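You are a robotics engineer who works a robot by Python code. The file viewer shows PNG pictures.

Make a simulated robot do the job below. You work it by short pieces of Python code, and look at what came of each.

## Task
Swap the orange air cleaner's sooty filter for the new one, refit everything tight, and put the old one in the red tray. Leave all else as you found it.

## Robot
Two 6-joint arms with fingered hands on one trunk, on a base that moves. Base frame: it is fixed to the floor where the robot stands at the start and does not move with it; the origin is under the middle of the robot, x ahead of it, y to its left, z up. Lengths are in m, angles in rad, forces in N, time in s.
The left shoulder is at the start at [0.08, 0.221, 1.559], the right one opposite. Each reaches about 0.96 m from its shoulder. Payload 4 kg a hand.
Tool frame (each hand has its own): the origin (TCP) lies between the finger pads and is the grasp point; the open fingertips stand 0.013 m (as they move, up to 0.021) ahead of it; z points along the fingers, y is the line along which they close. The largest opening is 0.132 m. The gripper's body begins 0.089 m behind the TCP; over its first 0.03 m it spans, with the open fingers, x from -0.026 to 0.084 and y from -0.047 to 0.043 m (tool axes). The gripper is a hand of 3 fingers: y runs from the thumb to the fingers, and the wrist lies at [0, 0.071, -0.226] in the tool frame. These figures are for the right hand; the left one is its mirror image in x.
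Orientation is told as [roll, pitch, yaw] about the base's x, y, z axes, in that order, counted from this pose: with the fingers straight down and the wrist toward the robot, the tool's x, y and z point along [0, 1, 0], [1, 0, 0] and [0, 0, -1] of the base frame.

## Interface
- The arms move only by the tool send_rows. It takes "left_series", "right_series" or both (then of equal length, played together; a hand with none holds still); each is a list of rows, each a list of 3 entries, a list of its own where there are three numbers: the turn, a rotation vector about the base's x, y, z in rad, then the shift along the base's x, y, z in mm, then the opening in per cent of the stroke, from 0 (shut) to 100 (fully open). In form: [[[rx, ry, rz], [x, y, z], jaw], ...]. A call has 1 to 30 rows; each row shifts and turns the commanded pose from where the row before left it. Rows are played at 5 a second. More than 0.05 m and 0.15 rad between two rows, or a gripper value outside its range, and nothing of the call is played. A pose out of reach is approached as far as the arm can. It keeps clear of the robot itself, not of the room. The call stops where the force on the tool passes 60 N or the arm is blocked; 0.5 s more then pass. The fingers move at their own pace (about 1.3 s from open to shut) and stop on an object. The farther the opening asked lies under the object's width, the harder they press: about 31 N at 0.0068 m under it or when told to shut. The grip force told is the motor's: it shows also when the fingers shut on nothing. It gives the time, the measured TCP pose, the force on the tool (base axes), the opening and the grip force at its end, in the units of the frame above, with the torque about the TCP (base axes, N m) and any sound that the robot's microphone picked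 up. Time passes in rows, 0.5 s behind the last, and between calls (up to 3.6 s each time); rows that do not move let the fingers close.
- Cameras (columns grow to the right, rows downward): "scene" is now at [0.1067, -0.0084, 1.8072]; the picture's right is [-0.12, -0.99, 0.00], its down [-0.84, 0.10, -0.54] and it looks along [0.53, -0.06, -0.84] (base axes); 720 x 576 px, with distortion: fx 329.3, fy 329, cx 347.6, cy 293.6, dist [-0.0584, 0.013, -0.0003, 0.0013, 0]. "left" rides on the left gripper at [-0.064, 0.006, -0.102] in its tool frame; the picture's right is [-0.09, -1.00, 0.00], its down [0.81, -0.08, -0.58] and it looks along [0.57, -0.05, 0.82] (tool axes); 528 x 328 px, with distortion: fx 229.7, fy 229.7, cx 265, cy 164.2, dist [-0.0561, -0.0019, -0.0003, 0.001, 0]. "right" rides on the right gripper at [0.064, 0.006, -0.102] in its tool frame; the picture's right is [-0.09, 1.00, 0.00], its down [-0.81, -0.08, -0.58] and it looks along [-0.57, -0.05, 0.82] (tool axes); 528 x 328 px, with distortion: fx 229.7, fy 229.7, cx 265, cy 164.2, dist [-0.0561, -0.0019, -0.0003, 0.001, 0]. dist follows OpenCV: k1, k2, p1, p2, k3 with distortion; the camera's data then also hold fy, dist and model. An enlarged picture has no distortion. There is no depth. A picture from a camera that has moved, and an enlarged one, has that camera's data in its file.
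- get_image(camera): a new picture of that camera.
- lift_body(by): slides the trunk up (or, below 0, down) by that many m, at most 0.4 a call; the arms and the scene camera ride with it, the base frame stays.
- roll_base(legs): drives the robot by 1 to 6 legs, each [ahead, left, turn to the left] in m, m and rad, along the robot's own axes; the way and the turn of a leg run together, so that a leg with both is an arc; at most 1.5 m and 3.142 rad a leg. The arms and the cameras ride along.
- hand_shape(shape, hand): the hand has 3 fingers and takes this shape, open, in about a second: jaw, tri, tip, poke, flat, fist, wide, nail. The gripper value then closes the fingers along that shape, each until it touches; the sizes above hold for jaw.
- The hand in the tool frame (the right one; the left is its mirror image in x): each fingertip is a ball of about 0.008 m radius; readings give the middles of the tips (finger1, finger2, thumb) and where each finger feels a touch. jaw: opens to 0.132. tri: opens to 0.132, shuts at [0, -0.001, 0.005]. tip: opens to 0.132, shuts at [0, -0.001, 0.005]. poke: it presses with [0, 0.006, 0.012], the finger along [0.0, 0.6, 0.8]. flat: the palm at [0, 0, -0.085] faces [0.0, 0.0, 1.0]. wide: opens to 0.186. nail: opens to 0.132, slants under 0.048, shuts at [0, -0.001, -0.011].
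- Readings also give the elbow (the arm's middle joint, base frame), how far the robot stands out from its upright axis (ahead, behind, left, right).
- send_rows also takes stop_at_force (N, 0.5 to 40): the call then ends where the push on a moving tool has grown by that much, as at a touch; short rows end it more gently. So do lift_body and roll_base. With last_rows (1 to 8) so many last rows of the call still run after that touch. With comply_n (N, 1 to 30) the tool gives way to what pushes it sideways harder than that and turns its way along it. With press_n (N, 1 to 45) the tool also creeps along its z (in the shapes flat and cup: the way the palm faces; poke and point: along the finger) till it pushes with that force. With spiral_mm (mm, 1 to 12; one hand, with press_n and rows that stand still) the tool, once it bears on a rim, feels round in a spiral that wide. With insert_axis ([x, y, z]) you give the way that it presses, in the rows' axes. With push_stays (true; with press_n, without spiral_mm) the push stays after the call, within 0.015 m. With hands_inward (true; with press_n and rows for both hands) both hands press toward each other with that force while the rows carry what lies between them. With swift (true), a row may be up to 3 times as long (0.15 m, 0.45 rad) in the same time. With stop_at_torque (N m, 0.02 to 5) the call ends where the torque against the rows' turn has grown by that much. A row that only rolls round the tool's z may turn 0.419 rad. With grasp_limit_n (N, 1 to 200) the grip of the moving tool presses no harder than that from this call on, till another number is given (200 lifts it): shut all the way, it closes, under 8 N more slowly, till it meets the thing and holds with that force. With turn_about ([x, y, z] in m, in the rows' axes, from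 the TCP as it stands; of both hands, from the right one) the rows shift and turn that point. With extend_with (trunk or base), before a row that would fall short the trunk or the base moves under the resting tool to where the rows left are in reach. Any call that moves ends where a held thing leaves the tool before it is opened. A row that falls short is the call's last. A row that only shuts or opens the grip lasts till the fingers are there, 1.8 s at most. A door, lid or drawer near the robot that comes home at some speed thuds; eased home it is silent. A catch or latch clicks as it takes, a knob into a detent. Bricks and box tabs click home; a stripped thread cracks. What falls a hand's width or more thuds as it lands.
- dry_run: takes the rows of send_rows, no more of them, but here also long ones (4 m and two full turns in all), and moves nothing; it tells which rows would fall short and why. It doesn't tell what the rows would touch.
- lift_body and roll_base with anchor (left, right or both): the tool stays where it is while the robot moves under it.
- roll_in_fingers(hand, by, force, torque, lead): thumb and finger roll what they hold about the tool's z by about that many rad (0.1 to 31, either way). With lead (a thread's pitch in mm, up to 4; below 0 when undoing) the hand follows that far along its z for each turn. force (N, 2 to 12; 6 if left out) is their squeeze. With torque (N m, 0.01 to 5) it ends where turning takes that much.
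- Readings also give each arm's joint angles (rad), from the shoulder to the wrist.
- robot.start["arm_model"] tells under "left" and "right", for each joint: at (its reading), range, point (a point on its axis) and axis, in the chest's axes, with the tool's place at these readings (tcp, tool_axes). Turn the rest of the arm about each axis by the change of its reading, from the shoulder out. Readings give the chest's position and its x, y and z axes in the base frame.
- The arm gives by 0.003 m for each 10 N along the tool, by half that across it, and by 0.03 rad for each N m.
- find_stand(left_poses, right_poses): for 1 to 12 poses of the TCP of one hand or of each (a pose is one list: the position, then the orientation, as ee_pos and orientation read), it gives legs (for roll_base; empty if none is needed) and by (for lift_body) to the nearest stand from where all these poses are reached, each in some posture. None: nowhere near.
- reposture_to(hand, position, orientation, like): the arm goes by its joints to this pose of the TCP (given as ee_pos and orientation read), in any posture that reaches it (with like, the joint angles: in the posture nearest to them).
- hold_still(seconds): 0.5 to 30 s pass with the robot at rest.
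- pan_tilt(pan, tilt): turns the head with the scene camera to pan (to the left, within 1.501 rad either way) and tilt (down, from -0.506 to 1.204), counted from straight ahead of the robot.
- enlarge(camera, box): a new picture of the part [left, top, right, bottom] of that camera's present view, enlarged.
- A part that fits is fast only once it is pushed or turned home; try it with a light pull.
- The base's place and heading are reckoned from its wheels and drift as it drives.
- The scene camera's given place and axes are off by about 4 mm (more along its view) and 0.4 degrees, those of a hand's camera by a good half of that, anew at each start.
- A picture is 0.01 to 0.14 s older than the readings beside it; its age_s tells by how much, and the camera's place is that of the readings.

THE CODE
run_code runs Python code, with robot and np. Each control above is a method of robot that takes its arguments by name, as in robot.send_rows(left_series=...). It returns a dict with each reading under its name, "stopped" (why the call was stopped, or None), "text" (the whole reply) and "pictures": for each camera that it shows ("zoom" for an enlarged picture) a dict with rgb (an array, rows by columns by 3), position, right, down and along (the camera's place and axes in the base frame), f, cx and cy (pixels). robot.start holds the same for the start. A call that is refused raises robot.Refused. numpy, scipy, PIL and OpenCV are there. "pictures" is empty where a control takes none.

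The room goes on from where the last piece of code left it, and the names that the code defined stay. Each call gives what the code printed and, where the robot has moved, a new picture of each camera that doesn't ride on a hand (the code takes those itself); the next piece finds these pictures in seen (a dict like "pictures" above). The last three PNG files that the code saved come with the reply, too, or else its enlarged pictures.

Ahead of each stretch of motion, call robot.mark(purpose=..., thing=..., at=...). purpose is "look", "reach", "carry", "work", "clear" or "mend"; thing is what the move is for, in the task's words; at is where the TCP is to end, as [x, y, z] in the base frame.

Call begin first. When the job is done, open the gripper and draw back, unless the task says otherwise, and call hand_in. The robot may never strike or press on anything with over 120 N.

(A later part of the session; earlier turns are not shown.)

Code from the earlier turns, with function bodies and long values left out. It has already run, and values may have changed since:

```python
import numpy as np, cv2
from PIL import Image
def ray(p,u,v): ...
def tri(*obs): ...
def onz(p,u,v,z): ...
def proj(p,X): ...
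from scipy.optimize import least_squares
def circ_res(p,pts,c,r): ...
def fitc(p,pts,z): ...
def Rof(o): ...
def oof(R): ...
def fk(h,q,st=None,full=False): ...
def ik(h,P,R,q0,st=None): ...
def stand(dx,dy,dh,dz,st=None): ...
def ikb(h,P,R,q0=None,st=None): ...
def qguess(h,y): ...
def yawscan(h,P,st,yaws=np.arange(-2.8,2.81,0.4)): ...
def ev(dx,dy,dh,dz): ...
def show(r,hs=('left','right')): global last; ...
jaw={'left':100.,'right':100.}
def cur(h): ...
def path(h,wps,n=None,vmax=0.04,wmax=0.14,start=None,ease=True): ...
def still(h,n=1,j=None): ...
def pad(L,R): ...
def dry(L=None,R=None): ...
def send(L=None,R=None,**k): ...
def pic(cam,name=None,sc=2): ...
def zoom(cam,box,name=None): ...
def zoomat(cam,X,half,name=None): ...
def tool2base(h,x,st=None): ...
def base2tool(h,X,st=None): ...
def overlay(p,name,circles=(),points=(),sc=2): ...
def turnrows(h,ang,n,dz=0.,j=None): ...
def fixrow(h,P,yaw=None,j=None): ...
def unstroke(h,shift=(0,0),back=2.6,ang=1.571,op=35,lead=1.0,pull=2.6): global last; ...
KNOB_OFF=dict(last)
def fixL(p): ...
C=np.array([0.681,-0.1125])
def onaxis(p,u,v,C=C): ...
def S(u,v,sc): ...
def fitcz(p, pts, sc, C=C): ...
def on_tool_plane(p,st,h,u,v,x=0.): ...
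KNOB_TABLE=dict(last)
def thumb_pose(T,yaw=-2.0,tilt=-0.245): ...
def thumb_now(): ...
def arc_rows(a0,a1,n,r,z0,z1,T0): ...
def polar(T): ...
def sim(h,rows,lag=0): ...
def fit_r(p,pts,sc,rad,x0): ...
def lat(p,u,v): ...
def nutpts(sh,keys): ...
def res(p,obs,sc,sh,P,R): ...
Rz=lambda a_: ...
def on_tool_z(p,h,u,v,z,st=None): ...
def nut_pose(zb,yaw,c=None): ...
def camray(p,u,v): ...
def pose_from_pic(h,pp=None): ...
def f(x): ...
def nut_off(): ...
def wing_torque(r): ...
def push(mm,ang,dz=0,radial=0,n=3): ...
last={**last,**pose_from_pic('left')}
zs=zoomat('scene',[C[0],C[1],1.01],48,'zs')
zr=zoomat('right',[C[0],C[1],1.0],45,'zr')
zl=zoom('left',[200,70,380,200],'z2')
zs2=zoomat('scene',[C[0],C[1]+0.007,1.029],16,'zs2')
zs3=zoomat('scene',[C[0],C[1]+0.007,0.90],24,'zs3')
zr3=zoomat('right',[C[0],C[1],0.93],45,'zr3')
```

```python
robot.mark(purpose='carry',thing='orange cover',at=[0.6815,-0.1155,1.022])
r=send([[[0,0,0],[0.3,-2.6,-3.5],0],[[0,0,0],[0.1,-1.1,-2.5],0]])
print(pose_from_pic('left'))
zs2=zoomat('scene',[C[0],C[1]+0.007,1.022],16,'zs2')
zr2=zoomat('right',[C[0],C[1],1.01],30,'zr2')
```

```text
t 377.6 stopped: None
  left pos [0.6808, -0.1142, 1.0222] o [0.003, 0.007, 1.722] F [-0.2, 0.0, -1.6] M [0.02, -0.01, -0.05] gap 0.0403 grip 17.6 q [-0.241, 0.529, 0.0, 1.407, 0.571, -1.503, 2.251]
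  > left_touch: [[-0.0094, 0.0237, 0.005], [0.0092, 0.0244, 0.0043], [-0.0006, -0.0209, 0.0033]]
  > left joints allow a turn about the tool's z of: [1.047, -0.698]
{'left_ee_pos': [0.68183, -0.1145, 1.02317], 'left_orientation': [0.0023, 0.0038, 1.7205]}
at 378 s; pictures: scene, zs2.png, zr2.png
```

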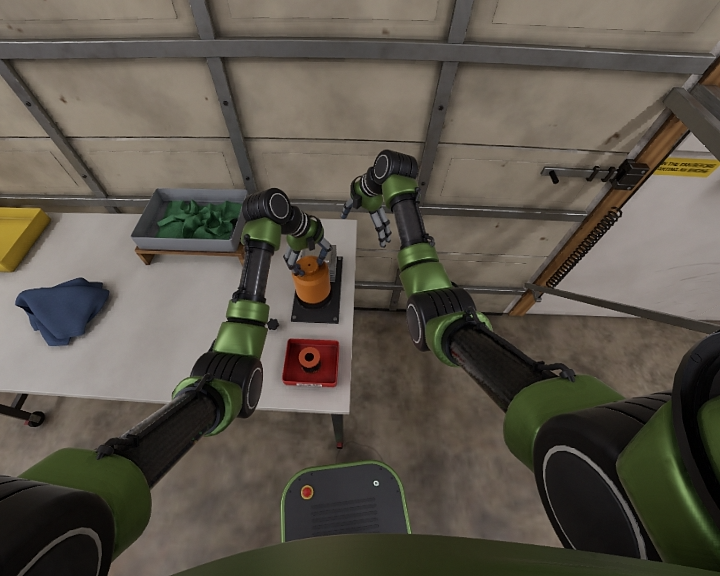

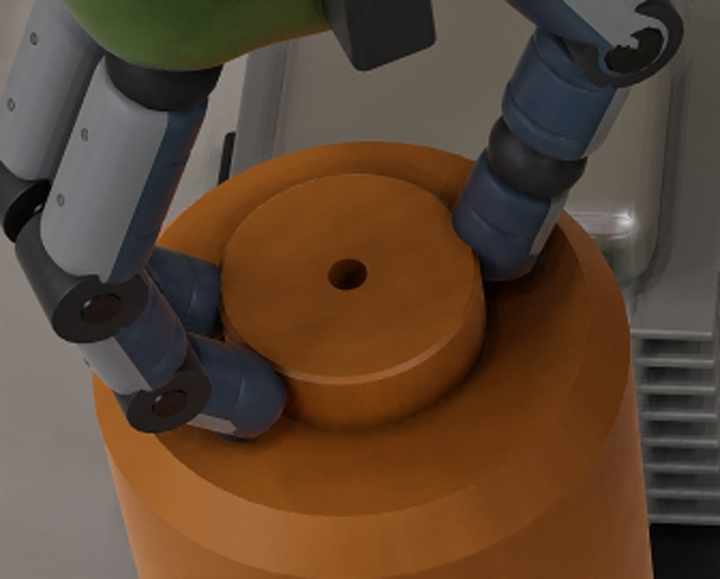

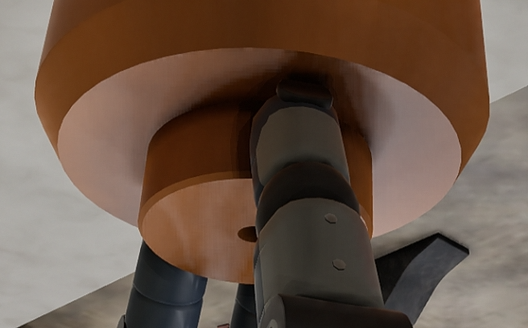

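```python
print('scene hole',lat(zs2,347.5,274))
for nm,pp,prs in [('scene',zs2,[(94,400),(630,345)]),('right boss',zr2,[(139,218),(372,200)]),('right cover',zr2,[(35,92),(489,105)])]:
    a=[lat(pp,*q) for q in prs];print(nm,[(x[0],x[1]) for x in a],round((a[0][0]+a[1][0])/2,2))
```

```text
scene hole (7.85, 1.0236, array([0.144, 0.99 ]))
scene [(57.42, 1.0045), (-42.42, 0.9945)] 7.5
right boss [(-24.6, 1.0236), (22.74, 1.018)] -0.93
right cover [(-49.43, 1.0025), (47.82, 1.0005)] -0.8
at 378 s; pictures: none, as the robot has not moved
```

```python
robot.mark(purpose='carry',thing='orange cover',at=[0.6815,-0.1155,0.987])
rows=[[[0,0,0],[0,-1.0,-2],0]]+[[[0,0,0],[0,0,-4],0] for _ in range(8)]+[[[0,0,0],[0,0,-2],0] for _ in range(3)]
r=send(rows,stop_at_force=4)
print(pose_from_pic('left'))
zs2=zoomat('scene',[C[0],C[1]+0.007,0.95],34,'zs2')
zr2=zoomat('right',[C[0],C[1],0.95],52,'zr2')
zl=zoom('left',[200,70,380,200],'z2')
```

```text
t 380.6 stopped: stopped in row 12 (left hand): the force on the tool changed by as much as was asked; the commanded pose now lies on the row's line, as far along as the tool got
  left pos [0.6808, -0.1142, 0.9872] o [0.002, 0.004, 1.722] F [-0.5, -0.3, 1.0] M [0.07, 0.05, 0.01] gap 0.0403 grip 17.3 q [-0.241, 0.51, 0.0, 1.333, 0.574, -1.426, 2.201]
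  > left_touch: [[-0.0087, 0.0243, 0.0059], [0.009, 0.0244, 0.0056], [-0.0001, -0.0203, 0.0038]]
  > left joints allow a turn about the tool's z of: [1.222, -0.698]
  > stopped in row 12 (left hand): the force on the tool changed by as much as was asked; the commanded pose now lies on the row's line, as far along as the tool got
{'left_ee_pos': [0.68175, -0.11529, 0.98698], 'left_orientation': [0.0011, 0.0026, 1.721]}
at 381 s; pictures: scene, zs2.png, zr2.png, z2.png
```

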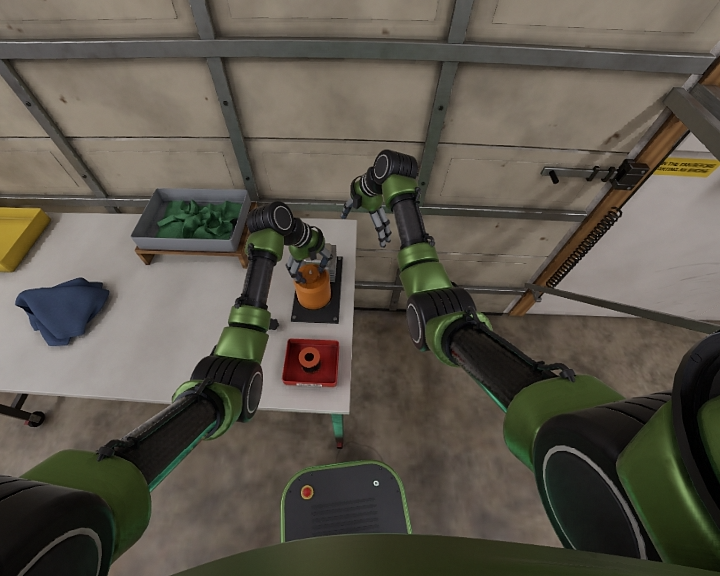

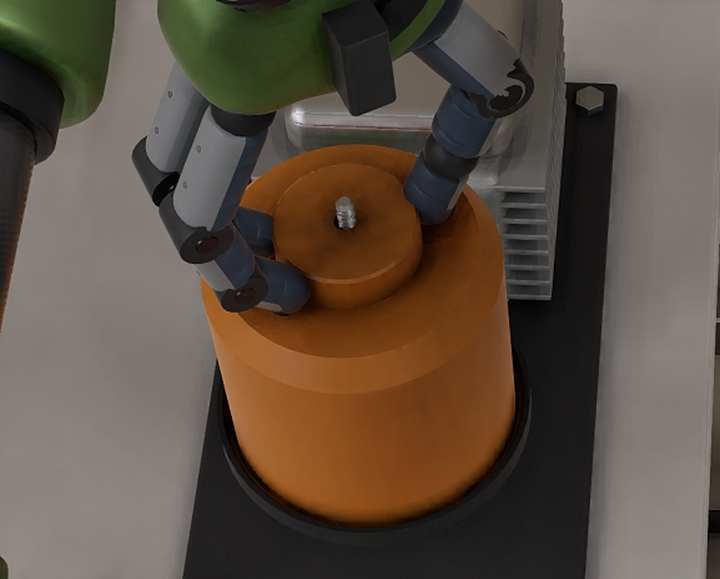

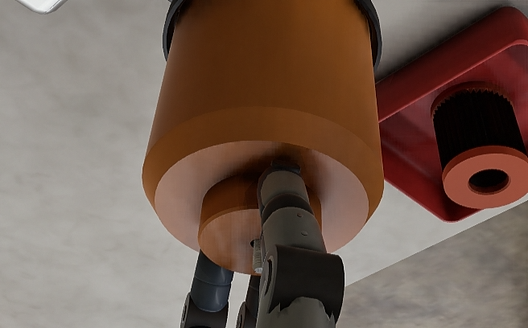

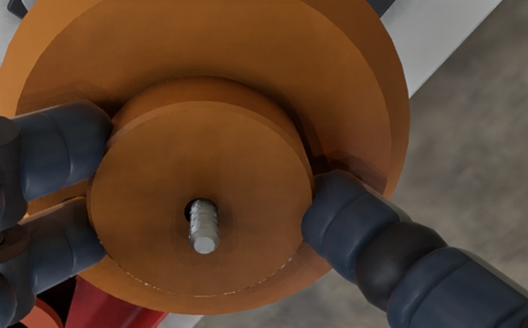

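```python
last={**last,**pose_from_pic('left')}
COVER_BACK=dict(last); ZL_STUD=zl
print('stud tip tool',on_tool_z(fixL(zl),'left',204,245,-0.012,last), tool2base('left',on_tool_z(fixL(zl),'left',204,245,-0.012,last),last) if True else '')
for S_ in (KNOB_OFF,KNOB_TABLE): print({k:v for k,v in S_.items() if k.startswith('right')})
```

```text
stud tip tool [ 0.0009  0.0025 -0.012 ] [[ 0.6805 -0.113   0.999 ]]
{'right_ee_pos': [0.6819, -0.1114, 1.0195], 'right_orientation': [-0.001, 0.004, -1.014], 'right_wrist_force': [-0.3, -0.7, -0.2], 'right_moment': [0.0, 0.0, 0.0], 'right_finger_gap': 0.0301, 'right_grip_force': 12.1, 'right_shape': 'tip', 'right_fingertips': [[0.0124, 0.0211, 0.0044], [-0.0123, 0.0214, 0.0048], [0.0002, -0.0238, 0.0028]], 'right_joint angles': [-0.3, 0.806, 0.0, 0.904, 0.679, -1.967, 1.3], 'right_elbow': [0.3733, -0.2081, 1.2358], "right joints allow a turn about the tool's z of": [1.745, 0.0], 'right_mean force': [-0.81, -0.93, -0.44], 'right_touch': [[0.0081, 0.0167, 0.0052], [-0.0087, 0.0163, 0.0046], [-0.0009, -0.0177, 0.0027]]}
{'right_ee_pos': [0.6552, 0.0302, 0.8238], 'right_orientation': [-0.003, 0.004, -2.348], 'right_wrist_force': [-0.8, 0.1, 1.2], 'right_moment': [0.02, -0.02, 0.01], 'right_finger_gap': 0.0295, 'right_grip_force': 12.1, 'right_shape': 'tip', 'right_fingertips': [[0.0124, 0.0213, 0.0049], [-0.0117, 0.0202, 0.0053], [-0.0001, -0.0239, 0.0034]], 'right_joint angles': [-0.588, 0.635, 0.0, 0.632, 0.435, -0.651, 2.471], 'right_elbow': [0.3093, -0.1398, 1.1907], "right joints allow a turn about the tool's z of": [0.175, -0.349], 'right_mean force': [0.2, -0.11, -0.27], 'right_touch': [[0.0073, 0.0161, 0.0044], [-0.0101, 0.0147, 0.0049], [-0.0013, -0.0175, 0.0042]]}
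at 381 s; pictures: none, as the robot has not moved
```

```python
p,o=cur('left')
jaw['left']=42
rows=still('left',1,42)+path('left',[((p[0],p[1]+0.001,1.016),1.73,42),((0.670,-0.05,1.03),1.77,42),((0.657,0.022,0.97),1.82,42),((0.655,0.030,0.862),1.841,42)],vmax=0.035)
jaw['left']=0
d=dry(rows)
P=p+np.cumsum([r[1] for r in rows],0)/1000;print(P.round(3))
if 'every row is in reach' in d['text']:
    robot.mark(purpose='reach',thing='cover knob',at=[0.655,0.030,0.862])
    r=send(rows)
    last={**last,**pose_from_pic('left')};print(cur('left'),r['left_fingertips'])
    zl=zoomat('left',[0.655,0.030,0.82],50,'zl')
    zs2=zoomat('scene',[C[0],C[1]+0.007,0.95],34,'zs2')
```

```text
DRY 10 every row is in reach
left fingertips at the last pose, as now bent (base frame): [[0.659, 0.061, 0.856], [0.636, 0.056, 0.856], [0.663, 0.005, 0.857]]
[[ 0.682 -0.115  0.987]
 [ 0.682 -0.115  1.012]
 [ 0.678 -0.091  1.026]
 [ 0.67  -0.048  1.03 ]
 [ 0.663 -0.012  1.014]
 [ 0.658  0.017  0.984]
 [ 0.656  0.025  0.953]
 [ 0.655  0.028  0.917]
 [ 0.655  0.03   0.882]
 [ 0.655  0.03   0.862]]
t 384.5 stopped: None
  left pos [0.656, 0.0321, 0.8626] o [-0.001, 0.003, 1.842] F [-0.9, -0.4, 0.2] M [-0.01, 0.0, 0.03] gap 0.0549 grip 0.0 q [0.0, 0.262, 0.0, 1.342, 0.639, -1.295, 1.962]
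  > left joints allow a turn about the tool's z of: [1.571, -0.873]
(array([0.6536, 0.0305, 0.8621]), array([-0.0019,  0.0023,  1.8413])) [[-0.0116, 0.0349, 0.0047], [0.0117, 0.035, 0.0049], [-0.0001, -0.0376, 0.0039]]
at 385 s; pictures: scene, zl.png, zs2.png
```

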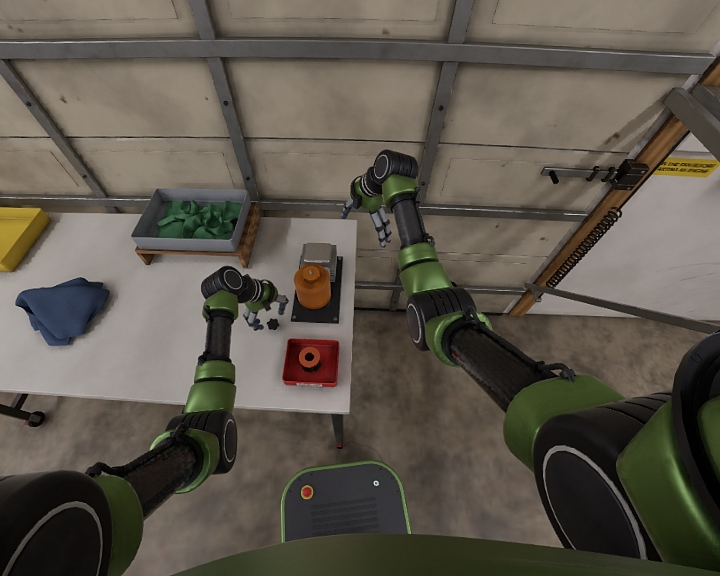

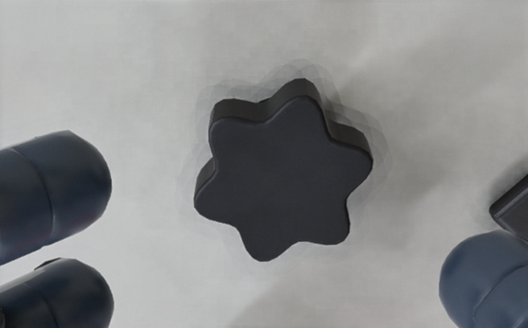

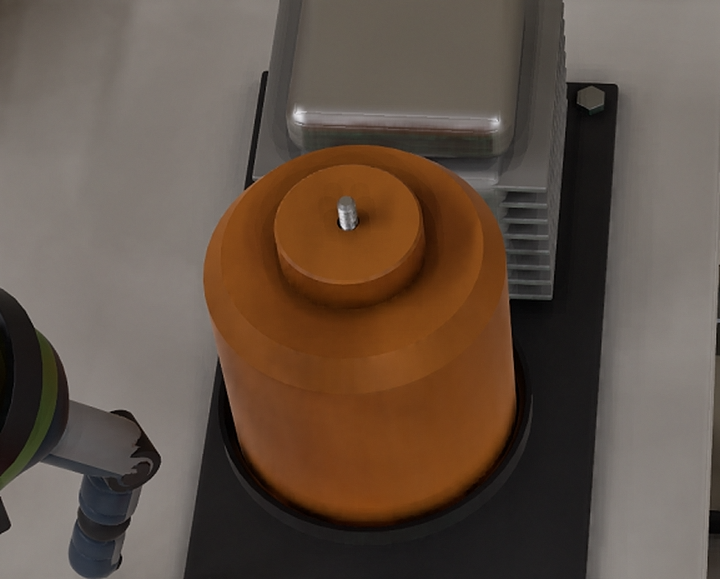

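```python
q=fixL(zl)
lob=[(214,120),(305,96),(372,163),(345,241),(262,261),(195,206)]
X=np.array([onz(q,u,v,0.823) for u,v in lob]);c=X.mean(0)
print(c,np.linalg.norm(X-c,axis=1).round(4),(np.arctan2(*(X-c)[:,1::-1].T)%(np.pi/3)).round(3),base2tool('left',c))
ZS_ST=zoomat('scene',[C[0],C[1]+0.007,0.995],14,'zs2')
ZR_ST=zoomat('right',[C[0],C[1],0.995],20,'zr2')
zk=zoomat('scene',[0.655,0.037,0.82],14,'zk')
```

```text
[0.6524 0.0289 0.823 ] [0.0194 0.0189 0.0188 0.0193 0.0189 0.019 ] [0.099 0.146 0.092 0.118 0.141 0.105] [[ 0.0017 -0.001   0.0391]]
at 385 s; pictures: zs2.png, zr2.png, zk.png
```

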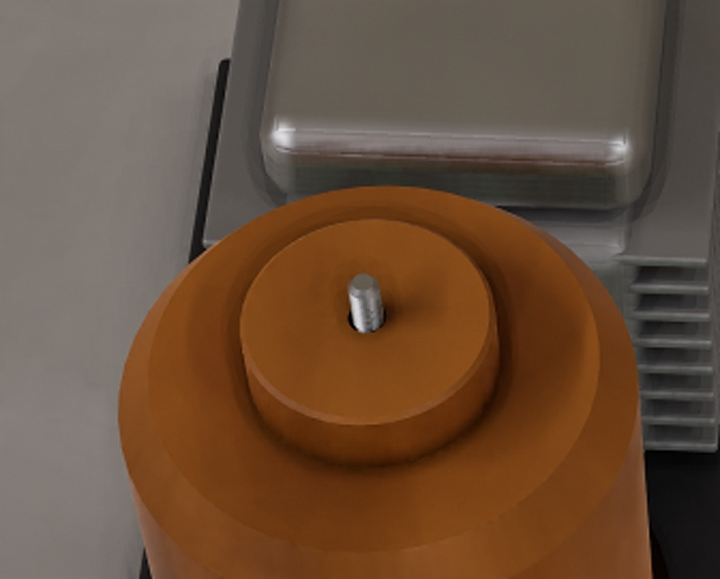

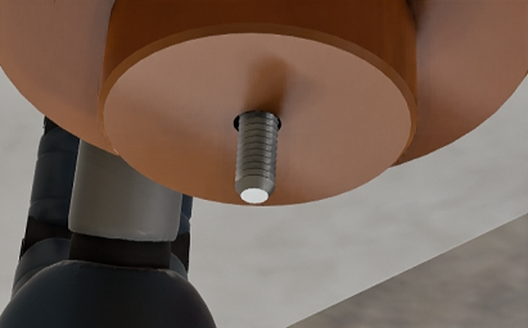

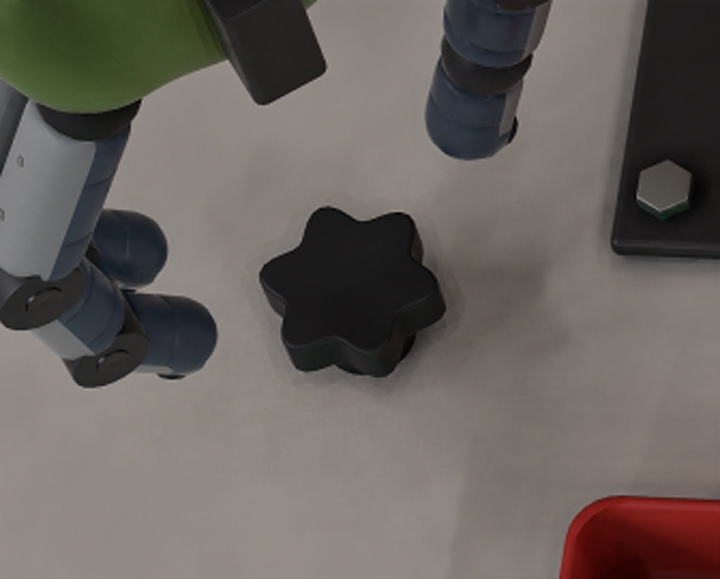

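```python
print('stud scene',lat(ZS_ST,363,282),'right',lat(ZR_ST,254.5,195.5))
lob=[(325,208),(408,214),(436,284),(372,349),(290,342),(260,277)]
X=np.array([onz(zk,u,v,0.823) for u,v in lob]);c2=X.mean(0)
print(c2,np.linalg.norm(X-c2,axis=1).round(4),(np.arctan2(*(X-c2)[:,1::-1].T)%(np.pi/3)).round(3))
tips=tool2base('left',last['left_fingertips'])
for t,(u,v) in zip(tips[[2,1]],[(467,119),(177,335)]):
    print(t,onz(zk,u,v,t[2]),(onz(zk,u,v,t[2])-t)*1000)
print(onz(ZS_ST,363,282,0.999)-np.r_[C,0.999])
overlay(q,'ov',points=[(t,0.008) for t in tips])
```

```text
stud scene (6.61, 0.9981, array([0.146, 0.989])) right (-1.11, 1.0006, array([-0.925, -0.38 ]))
[0.6552 0.0384 0.823 ] [0.0182 0.0188 0.0186 0.0179 0.0181 0.0187] [0.079 0.119 0.136 0.078 0.116 0.184]
[ 0.6637 -0.0058  0.8583] [0.6639 0.0051 0.8583] [ 0.127  10.8415  0.    ]
[0.633  0.061  0.8571] [0.634  0.0709 0.8571] [1.0027 9.8886 0.    ]
[ 0.0002  0.0066 -0.    ]
at 385 s; pictures: ov.png
```

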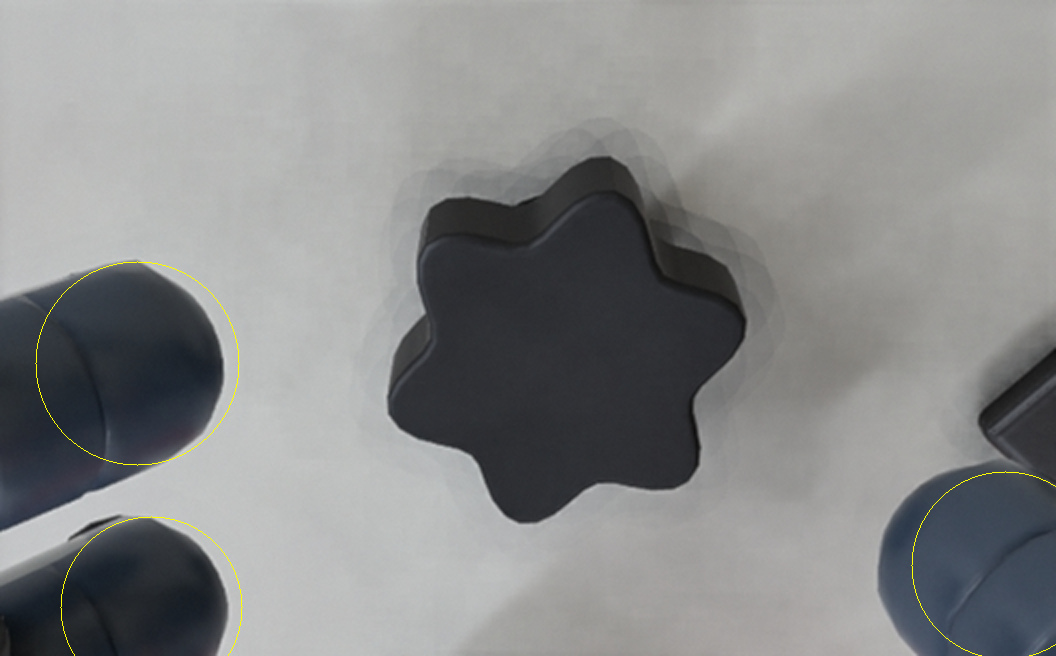

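```python
T=np.array([0.6533,0.0298,0.8222])
rows=path('left',[(T,1.69,40)],n=4)+still('left',1,40)
robot.mark(purpose='reach',thing='cover knob',at=T.tolist())
r=send(rows[:-1])
last={**last,**pose_from_pic('left')};print(cur('left'))
zl=zoom('left',[200,70,380,200],'z2')
zk=zoomat('scene',[0.655,0.037,0.82],14,'zk')
```

```text
t 385.8 stopped: None
  left pos [0.6559, 0.0312, 0.8195] o [0.004, -0.001, 1.697] F [-0.7, -0.3, -0.1] M [-0.02, 0.02, -0.02] gap 0.0538 grip 0.1 q [0.007, 0.314, 0.0, 1.145, 0.693, -1.281, 1.745]
  > left joints allow a turn about the tool's z of: [1.745, -1.047]
(array([0.6551, 0.0298, 0.82  ]), array([ 0.0042, -0.0012,  1.6943]))
at 386 s; pictures: scene, z2.png, zk.png
```

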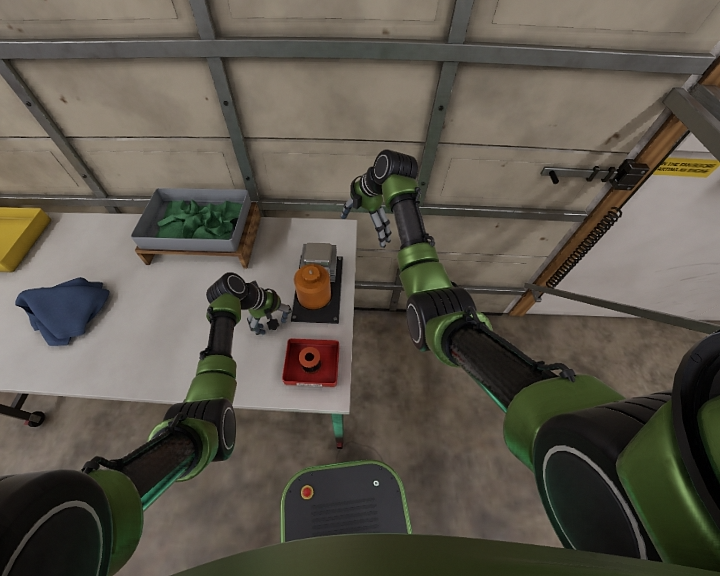

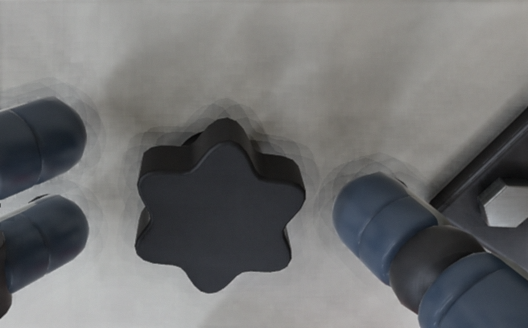

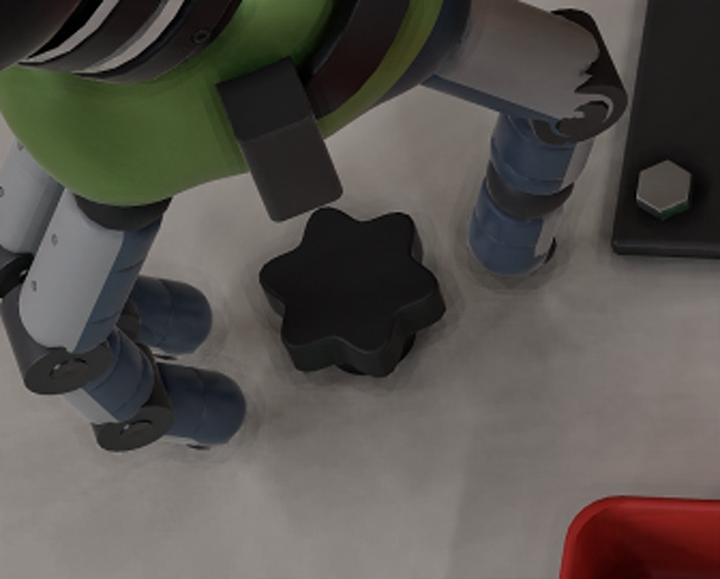

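```python
q2=fixL(zl)
lob1=[(214,120),(305,96),(372,163),(345,241),(262,261),(195,206)]
lob2=[(140,178),(230,141),(304,191),(287,266),(209,293),(136,252)]
for z in (0.821,0.823,0.825,0.827):
    X1=np.array([onz(q,u,v,z) for u,v in lob1]);X2=np.array([onz(q2,u,v,z) for u,v in lob2])
    c1,c2=X1.mean(0),X2.mean(0)
    print(z,c1,c2,np.linalg.norm(X1-c1,axis=1).mean().round(4),np.linalg.norm(X2-c2,axis=1).mean().round(4),(np.arctan2(*(X2-c2)[:,1::-1].T)%(np.pi/3)).mean().round(3),base2tool('left',c2))
```

```text
0.821 [0.6515 0.0285 0.821 ] [0.6523 0.0287 0.821 ] 0.0193 0.0195 0.118 [[ 0.0029 -0.0008 -0.001 ]]
0.823 [0.6524 0.0289 0.823 ] [0.6536 0.0291 0.823 ] 0.0191 0.0191 0.118 [[ 0.0016 -0.0006 -0.003 ]]
0.825 [0.6532 0.0293 0.825 ] [0.6549 0.0294 0.825 ] 0.0188 0.0187 0.118 [[ 0.0003 -0.0004 -0.005 ]]
0.827 [0.654  0.0297 0.827 ] [0.6562 0.0298 0.827 ] 0.0185 0.0183 0.118 [[-0.001  -0.0001 -0.007 ]]
at 386 s; pictures: none, as the robot has not moved
```

```python
robot.mark(purpose='reach',thing='cover knob',at=[0.6536,0.0302,0.8225])
r=send([[[0,0,0],[-1.4,0.3,2.4],36],[[0,0,0],[0,0,0],0],[[0,0,0],[0,0,0],0]],grasp_limit_n=12)
last={**last,**pose_from_pic('left')};print(cur('left'),r['left_fingertips'])
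zl=zoom('left',[200,70,380,200],'z2')
zk=zoomat('scene',[0.655,0.037,0.82],14,'zk')
```

```text
t 387.6 stopped: None
  left pos [0.6543, 0.0314, 0.8234] o [0.004, 0.001, 1.697] F [0.4, 0.1, -0.5] M [0.03, 0.02, 0.02] gap 0.0301 grip 12.2 q [0.007, 0.307, 0.0, 1.164, 0.691, -1.292, 1.752]
  > left_touch: [[-0.0093, 0.0178, 0.0051], [0.0078, 0.0183, 0.005], [-0.0001, -0.0147, 0.0024]]
  > left joints allow a turn about the tool's z of: [5.061, -1.047]
(array([0.6538, 0.0311, 0.8224]), array([ 0.0026, -0.0019,  1.6946])) [[-0.0108, 0.0242, 0.0047], [0.0115, 0.0227, 0.0048], [0.0002, -0.0222, 0.0039]]
at 388 s; pictures: scene, z2.png, zk.png
```

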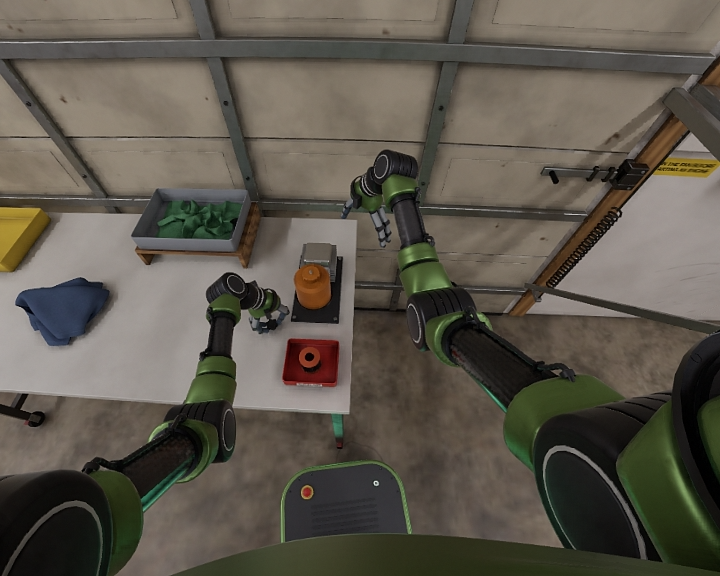

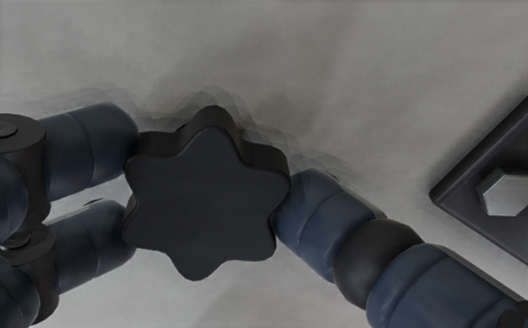

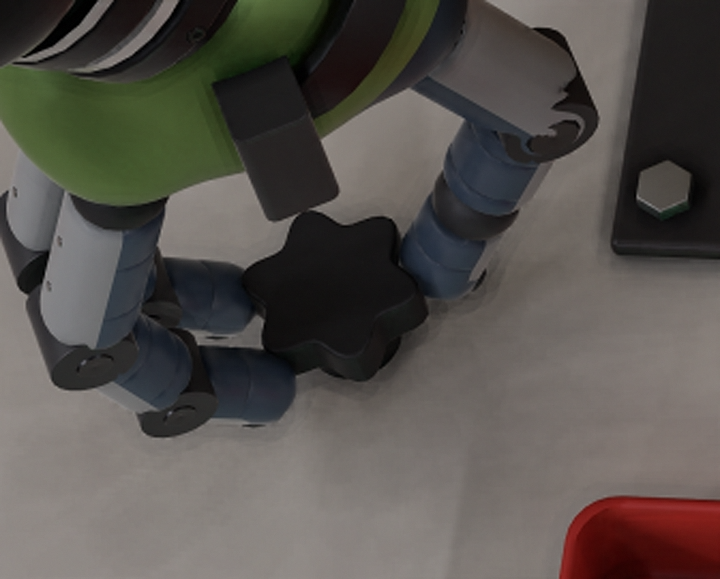

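```python
q3=fixL(zl);lob3=[(124,170),(213,127),(289,177),(272,254),(194,281),(122,237)]
kt=np.array([on_tool_z(q3,'left',u,v,-0.0006) for u,v in lob3]);kc=kt.mean(0);print(kc,np.linalg.norm(kt-kc,axis=1).round(4))
KNOB_GRIP=dict(last)
p,o=cur('left');Y0=2.35
off=Rof([0,0,Y0])@np.array([kc[0],kc[1],0])
T=np.r_[np.array([0.6805,-0.113])-off[:2],1.033];print(T)
rows=path('left',[((p[0],p[1],0.86),1.72,0),((0.657,0.026,0.975),1.92,0),((0.668,-0.035,1.042),2.15,0),(T,Y0,0)],vmax=0.035)
d=dry(rows)
P=p+np.cumsum([r[1] for r in rows],0)/1000;print(np.c_[P,np.linalg.norm(P[:,:2]-C,axis=1),P[:,2]-0.026].round(3))
if 'every row is in reach' in d['text']:
    robot.mark(purpose='carry',thing='cover knob',at=T.tolist())
    r=send(rows)
    last={**last,**pose_from_pic('left')};print(cur('left'),r['left_fingertips'])
    zl=zoom('left',[200,70,380,200],'z2')
    zs2=zoomat('scene',[C[0],C[1]+0.007,1.012],14,'zs2')
    zr2=zoomat('right',[C[0],C[1],1.008],26,'zr2')
```

```text
[ 0.0003  0.0028 -0.0006] [0.0186 0.0192 0.0194 0.0193 0.0192 0.0187]
[ 0.6827 -0.1147  1.033 ]
DRY 10 every row is in reach
left fingertips at the last pose, as now bent (base frame): [[0.674, -0.089, 1.029], [0.658, -0.107, 1.029], [0.698, -0.131, 1.032]]
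[[ 0.654  0.031  0.844  0.146  0.818]
 [ 0.654  0.031  0.881  0.146  0.855]
 [ 0.655  0.03   0.92   0.145  0.894]
 [ 0.656  0.028  0.956  0.142  0.93 ]
 [ 0.658  0.022  0.989  0.137  0.963]
 [ 0.662 -0.002  1.024  0.112  0.998]
 [ 0.668 -0.033  1.042  0.081  1.016]
 [ 0.673 -0.065  1.041  0.048  1.015]
 [ 0.679 -0.097  1.037  0.016  1.011]
 [ 0.683 -0.115  1.033  0.003  1.007]]
t 390.2 stopped: None
  left pos [0.6836, -0.1155, 1.0334] o [0.0, 0.0, 2.345] F [1.2, -0.1, 0.0] M [-0.01, 0.0, -0.01] gap 0.0301 grip 12.5 q [-0.309, 0.476, 0.0, 1.529, 0.187, -1.326, 2.875]
  > left_touch: [[-0.0107, 0.0178, 0.0046], [0.0082, 0.0186, 0.0054], [0.0002, -0.0151, 0.003]]
  > left joints allow a turn about the tool's z of: [1.571, 0.0]
(array([ 0.6842, -0.1166,  1.0343]), array([-0.0006, -0.0013,  2.3464])) [[-0.0108, 0.0242, 0.0047], [0.0115, 0.0227, 0.0048], [0.0002, -0.0222, 0.0039]]
at 390 s; pictures: scene, z2.png, zs2.png, zr2.png
```

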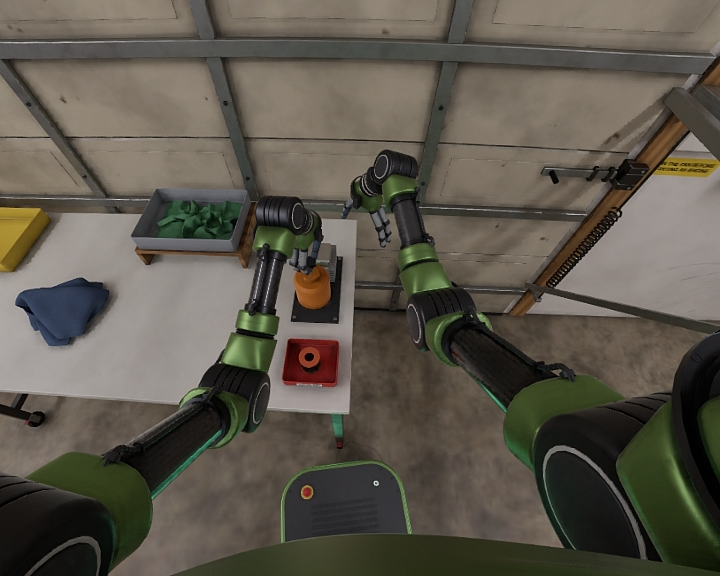

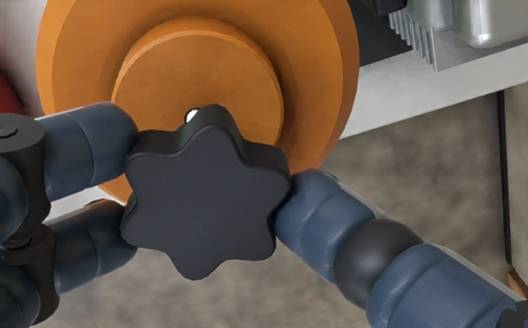

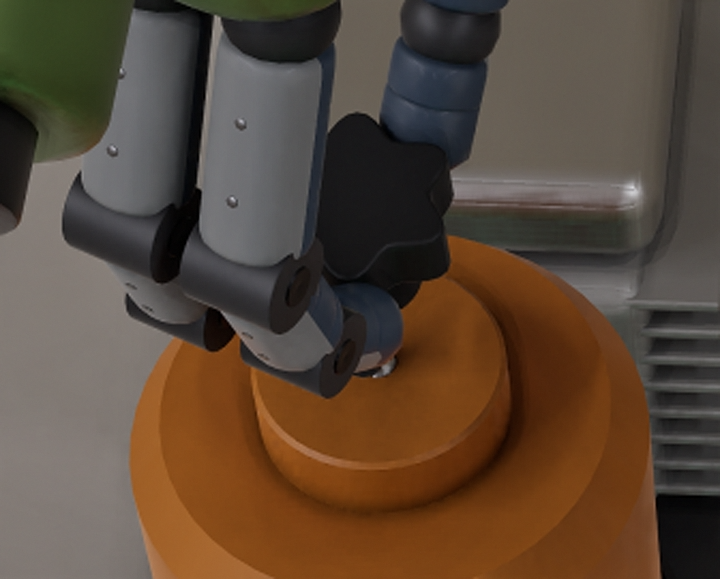

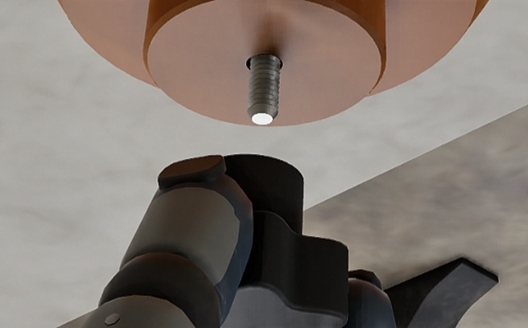

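```python
q4=fixL(zl)
print('scene knob',lat(zs2,351,195))
kz=last['left_ee_pos'][2]+0.0006
X=np.array([onz(zs2,u,v,kz) for u,v in [(357,113),(443,151),(434,238),(345,277)]])
s=least_squares(lambda c:np.linalg.norm(X[:,:2]-c,axis=1)-0.0187,C);print('scene fit',s.x,s.fun, 'stud by scene',onz(ZS_ST,363,282,0.999))
# left camera: boss circle
pts=[(112,100),(123,70),(150,44),(200,31),(245,46),(270,75),(282,115)]
X=np.array([onz(q4,u,v,0.9875) for u,v in pts])
s=least_squares(lambda c:np.linalg.norm(X[:,:2]-c[:2],axis=1)-c[2],np.r_[C,0.023]);print('boss',s.x,s.fun.round(4),base2tool('left',np.r_[s.x[:2],0.9875]))
print('stud tip',base2tool('left',onz(q4,195,117,0.999)),'knob',kc)
print('right stud',lat(zr2,262,119),'hub edge',lat(zr2,304,190),lat(zr2,303,225))
pts=[(226,156),(245,154),(270,157),(290,165),(302,177)]
for rad in (0.009,0.010,0.011,0.012):
    print(rad,fit_r(zr2,pts,1,rad,np.r_[C,1.008]))
print('knob by pose',tool2base('left',kc))
```

```text
scene knob (7.12, 1.038, array([0.144, 0.99 ]))
scene fit [ 0.6847 -0.1059] [ 0.      0.0002 -0.0002  0.0002] stud by scene [ 0.6812 -0.1059  0.999 ]
boss [ 0.6811 -0.1134  0.0237] [-0.0001  0.      0.      0.0001  0.0001 -0.0004  0.0002] [[0.     0.0043 0.0468]]
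stud tip [[-0.0053  0.005   0.0353]] knob [ 0.0003  0.0028 -0.0006]
right stud (-1.11, 1.0007, array([-0.926, -0.378])) hub edge (7.26, 1.0138, array([-0.926, -0.378])) (7.28, 1.0199, array([-0.926, -0.378]))
0.009 (array([ 0.6934, -0.1359,  1.0261]), np.float64(2.8192143822892632e-05))
0.01 (array([ 0.6841, -0.1125,  1.0134]), np.float64(3.132456087713044e-05))
0.011 (array([ 0.6749, -0.0891,  1.0007]), np.float64(3.44569550615164e-05))
0.012 (array([ 0.6656, -0.0658,  0.988 ]), np.float64(3.758932441787731e-05))
knob by pose [[ 0.682  -0.1148  1.0349]]
at 390 s; pictures: none, as the robot has not moved
```

```python
robot.mark(purpose='carry',thing='cover knob',at=[0.6823,-0.117,1.028])
r=send([[[0,0,0],[-1.4,-0.2,-3.5],0],[[0,0,0],[-0.6,-0.1,-2.5],0]])
last={**last,**pose_from_pic('left')};print(cur('left'))
zl=zoom('left',[200,70,380,200],'z2')
zs2=zoomat('scene',[C[0],C[1]+0.007,1.012],14,'zs2')
zr2=zoomat('right',[C[0],C[1],1.008],26,'zr2')
```

```text
t 391.0 stopped: None
  left pos [0.6807, -0.1159, 1.0279] o [0.0, 0.002, 2.344] F [-1.2, -0.2, -0.4] M [0.04, 0.01, 0.01] gap 0.0302 grip 12.0 q [-0.312, 0.466, 0.0, 1.527, 0.187, -1.314, 2.875]
  > left_touch: [[-0.0099, 0.0185, 0.0051], [0.0086, 0.018, 0.0054], [0.0, -0.0147, 0.0031]]
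  > left joints allow a turn about the tool's z of: [1.571, 0.0]
(array([ 0.6808, -0.118 ,  1.0282]), array([-0.0014, -0.0011,  2.3424]))
at 391 s; pictures: scene, z2.png, zs2.png, zr2.png
```

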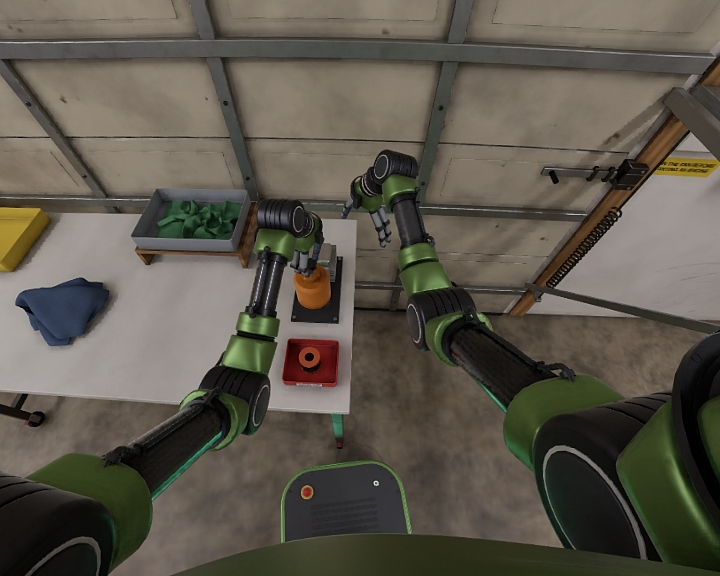

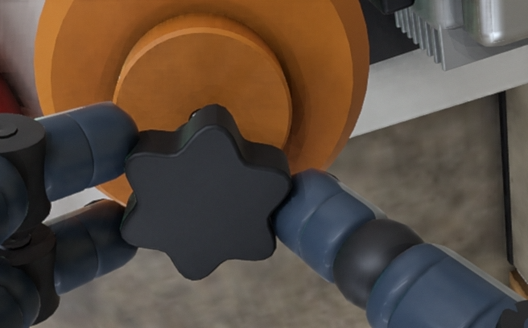

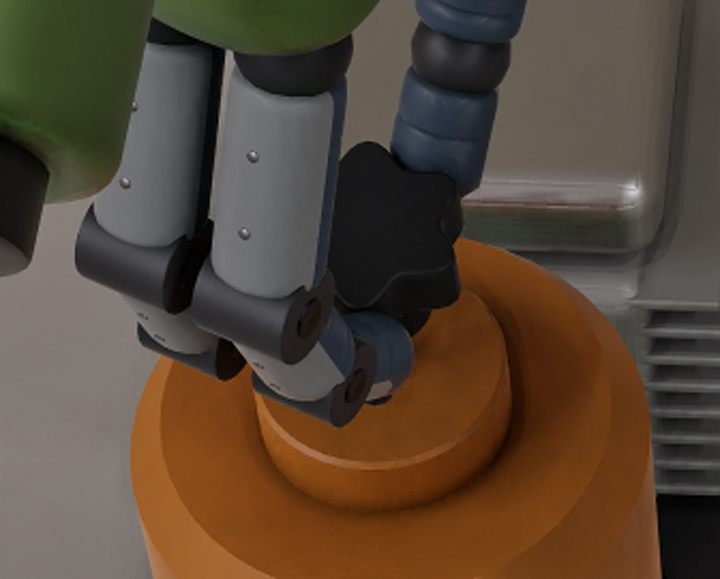

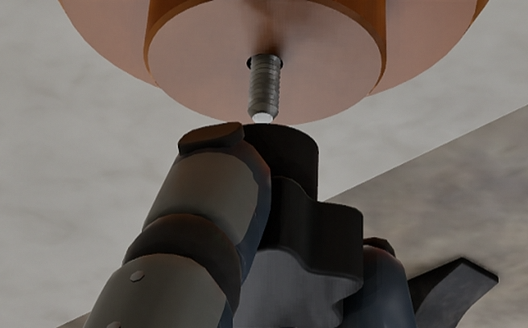

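```python
q4=fixL(zl)
print('scene knob',lat(zs2,362,224))
pts=[(113,103),(124,66),(152,39),(203,27),(250,43),(276,73),(290,118)]
X=np.array([onz(q4,u,v,0.9875) for u,v in pts])
s=least_squares(lambda c:np.linalg.norm(X[:,:2]-c[:2],axis=1)-c[2],np.r_[C,0.023]);print('boss',s.x,s.fun.round(4),base2tool('left',np.r_[s.x[:2],0.9875]))
print('right stud',lat(zr2,262,119),'hub edge',lat(zr2,319,160),lat(zr2,317,195))
print('knob by pose',tool2base('left',kc))
zr3=zoom('right',[232,262,282,312],'zr3')
im=zr3['rgb'].astype(float);Image.fromarray(np.clip(255*(im/255)**0.45,0,255).astype(np.uint8)).save('zr3.png')
```

```text
scene knob (5.9, 1.0292, array([0.144, 0.99 ]))
boss [ 0.6803 -0.1135  0.0237] [-0.0004  0.0002  0.0003  0.0001 -0.0002 -0.0006  0.0005] [[-0.0027  0.0036  0.0407]]
right stud (-1.14, 1.0007, array([-0.926, -0.378])) hub edge (9.83, 1.0083, array([-0.926, -0.378])) (9.61, 1.0147, array([-0.926, -0.378]))
knob by pose [[ 0.6786 -0.1163  1.0288]]
at 391 s; pictures: zr3.png
```

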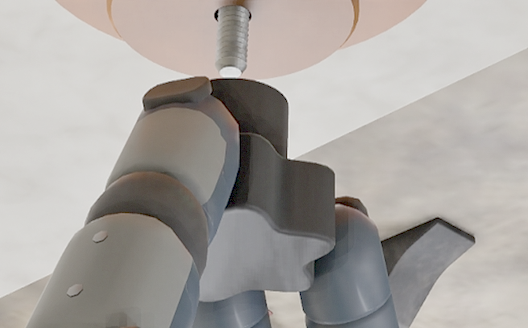

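```python
robot.mark(purpose='carry',thing='cover knob',at=[0.6815,-0.117,1.016])
rows=[[[0,0,0],[0.5,0.5,-2],0]]+[[[0,0,0],[0,0,-2],0] for _ in range(7)]
r=send(rows,stop_at_force=3)
last={**last,**pose_from_pic('left')};print(cur('left'))
zl=zoom('left',[200,70,380,200],'z2')
zr3=zoom('right',[232,255,282,305],'zr3')
im=zr3['rgb'].astype(float);Image.fromarray(np.clip(255*(im/255)**0.55,0,255).astype(np.uint8)).save('zr3.png')
```

```text
t 392.8 stopped: stopped in row 6 (left hand): the force on the tool changed by as much as was asked; the commanded pose now lies on the row's line, as far along as the tool got
  left pos [0.6829, -0.1151, 1.0204] o [0.0, 0.0, 2.344] F [-0.9, 1.7, 0.7] M [0.05, 0.0, -0.01] gap 0.0305 grip 11.9 q [-0.311, 0.463, 0.0, 1.51, 0.187, -1.293, 2.869]
  > left_touch: [[-0.0104, 0.0178, 0.0042], [0.0073, 0.0183, 0.0041], [-0.0005, -0.0162, 0.0033]]
  > left joints allow a turn about the tool's z of: [1.571, 0.0]
  > stopped in row 6 (left hand): the force on the tool changed by as much as was asked; the commanded pose now lies on the row's line, as far along as the tool got
(array([ 0.6815, -0.1174,  1.0192]), array([ 0.0009, -0.001 ,  2.3445]))
at 393 s; pictures: scene, z2.png, zr3.png
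```

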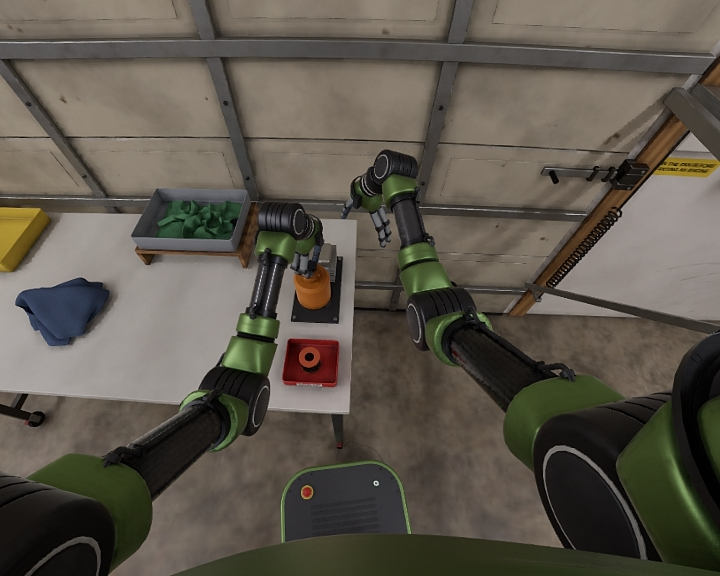

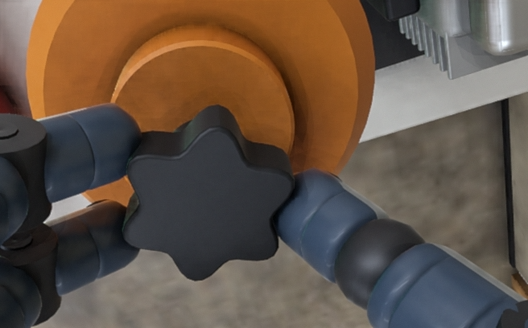

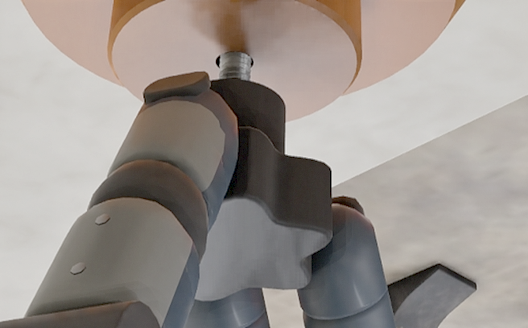

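```python
def near_z(p,u,v,rad):
    o,d=ray(p,u,v);e=(C-o[:2])/np.linalg.norm(C-o[:2]);D=(C-o[:2])@e-rad
    return o[2]+d[2]*D/(d[:2]@e)
print('hub bottom',near_z(zr3,235,80,0.0103),'boss top (hole near edge)',near_z(zr3,235,53,0.0036),'hub edge',lat(zr3,285,125),lat(zr3,235,60))
print('before: hub bottom',near_z(zr2,270,123,0.0103),'stud tip',near_z(zr2,262,119,0))
print(last['text'])
```

```text
hub bottom 0.9991982808525738 boss top (hole near edge) 0.9900322501306031 hub edge (8.55, 1.0016, array([-0.925, -0.38 ])) (-1.13, 0.9893, array([-0.925, -0.38 ]))
before: hub bottom 1.007096629382297 stud tip 1.0007246228327014
time_s: 392.8
left_ee_pos: [0.6829, -0.1151, 1.0204]
left_orientation: [0.0, 0.0, 2.344]
left_wrist_force: [-0.9, 1.7, 0.7]
left_moment: [0.05, 0.0, -0.01]
left_finger_gap: 0.0305
left_grip_force: 11.9
left_shape: jaw
left_fingertips: [[-0.0117, 0.0224, 0.0048], [0.0121, 0.0221, 0.0041], [0.0002, -0.0222, 0.0039]]
left_touch: [[-0.0104, 0.0178, 0.0042], [0.0073, 0.0183, 0.0041], [-0.0005, -0.0162, 0.0033]]
left_joint angles: [-0.311, 0.463, 0.0, 1.51, 0.187, -1.293, 2.869]
left_elbow: [0.3401, 0.0984, 1.1526]
right_ee_pos: [0.7499, -0.2887, 1.0378]
right_orientation: [-0.002, 0.009, -2.599]
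right_wrist_force: [0.0, -0.4, 0.7]
right_moment: [-0.01, -0.01, 0.02]
right_finger_gap: 0.1316
right_grip_force: 0.0
right_shape: tip
right_fingertips: [[0.0118, 0.0737, 0.0051], [-0.0119, 0.0738, 0.005], [0.0003, -0.0753, 0.0039]]
right_joint angles: [-0.054, 0.714, 0.0, 1.129, 0.445, -1.288, 2.45]
right_elbow: [0.3499, -0.2761, 1.2098]
left joints allow a turn about the tool's z of: [1.571, 0.0]
trunk travel left (down, up): [-0.721, 0.119]
robot x, y, heading: [0.0424, -0.0018, -0.199]
stands out: [0.821, 0.29, 0.311, 0.297]
chest position: [0.0469, -0.006, 1.4692]
chest axes: [[0.98, -0.1991, -0.0035], [0.1991, 0.98, 0.0002], [0.0034, -0.0009, 1.0]]
head pan, tilt: [-0.119, 1.0]
stopped in row 6 (left hand): the force on the tool changed by as much as was asked; the commanded pose now lies on the row's line, as far along as the tool got
at 393 s; pictures: none, as the robot has not moved
```

```python
robot.mark(purpose='carry',thing='cover knob',at=[0.6815,-0.1163,1.015])
rows=[[[0,0,0],[-0.3,0.9,-0.5],0]]+[[[0,0,0],[0,0,-1.5],0] for _ in range(4)]+still('left',2,0)
r=send(rows,stop_at_force=4)
last={**last,**pose_from_pic('left')};print(cur('left'),r.get('left_mean force'))
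def gapview():
    global zr3
    zr3=zoom('right',[232,255,282,305],'zr3')
    im=zr3['rgb'].astype(float);Image.fromarray(np.clip(255*(im/255)**0.55,0,255).astype(np.uint8)).save('zr3.png')
zl=zoom('left',[200,70,380,200],'z2');gapview()
```

```text
t 394.9 stopped: None
  left pos [0.6805, -0.1142, 1.0148] o [0.0, 0.002, 2.344] F [1.2, -1.2, 1.7] M [0.01, 0.01, -0.03] gap 0.0304 grip 11.9 q [-0.309, 0.452, 0.0, 1.506, 0.188, -1.281, 2.866]
  > left_touch: [[-0.0099, 0.0163, 0.0043], [0.0068, 0.0182, 0.004], [-0.0003, -0.0166, 0.0044]]
  > left joints allow a turn about the tool's z of: [1.571, 0.0]
(array([ 0.6798, -0.1163,  1.0136]), array([-0.0025,  0.    ,  2.3443])) [0.42, -0.26, 0.98]
at 395 s; pictures: scene, z2.png, zr3.png
```

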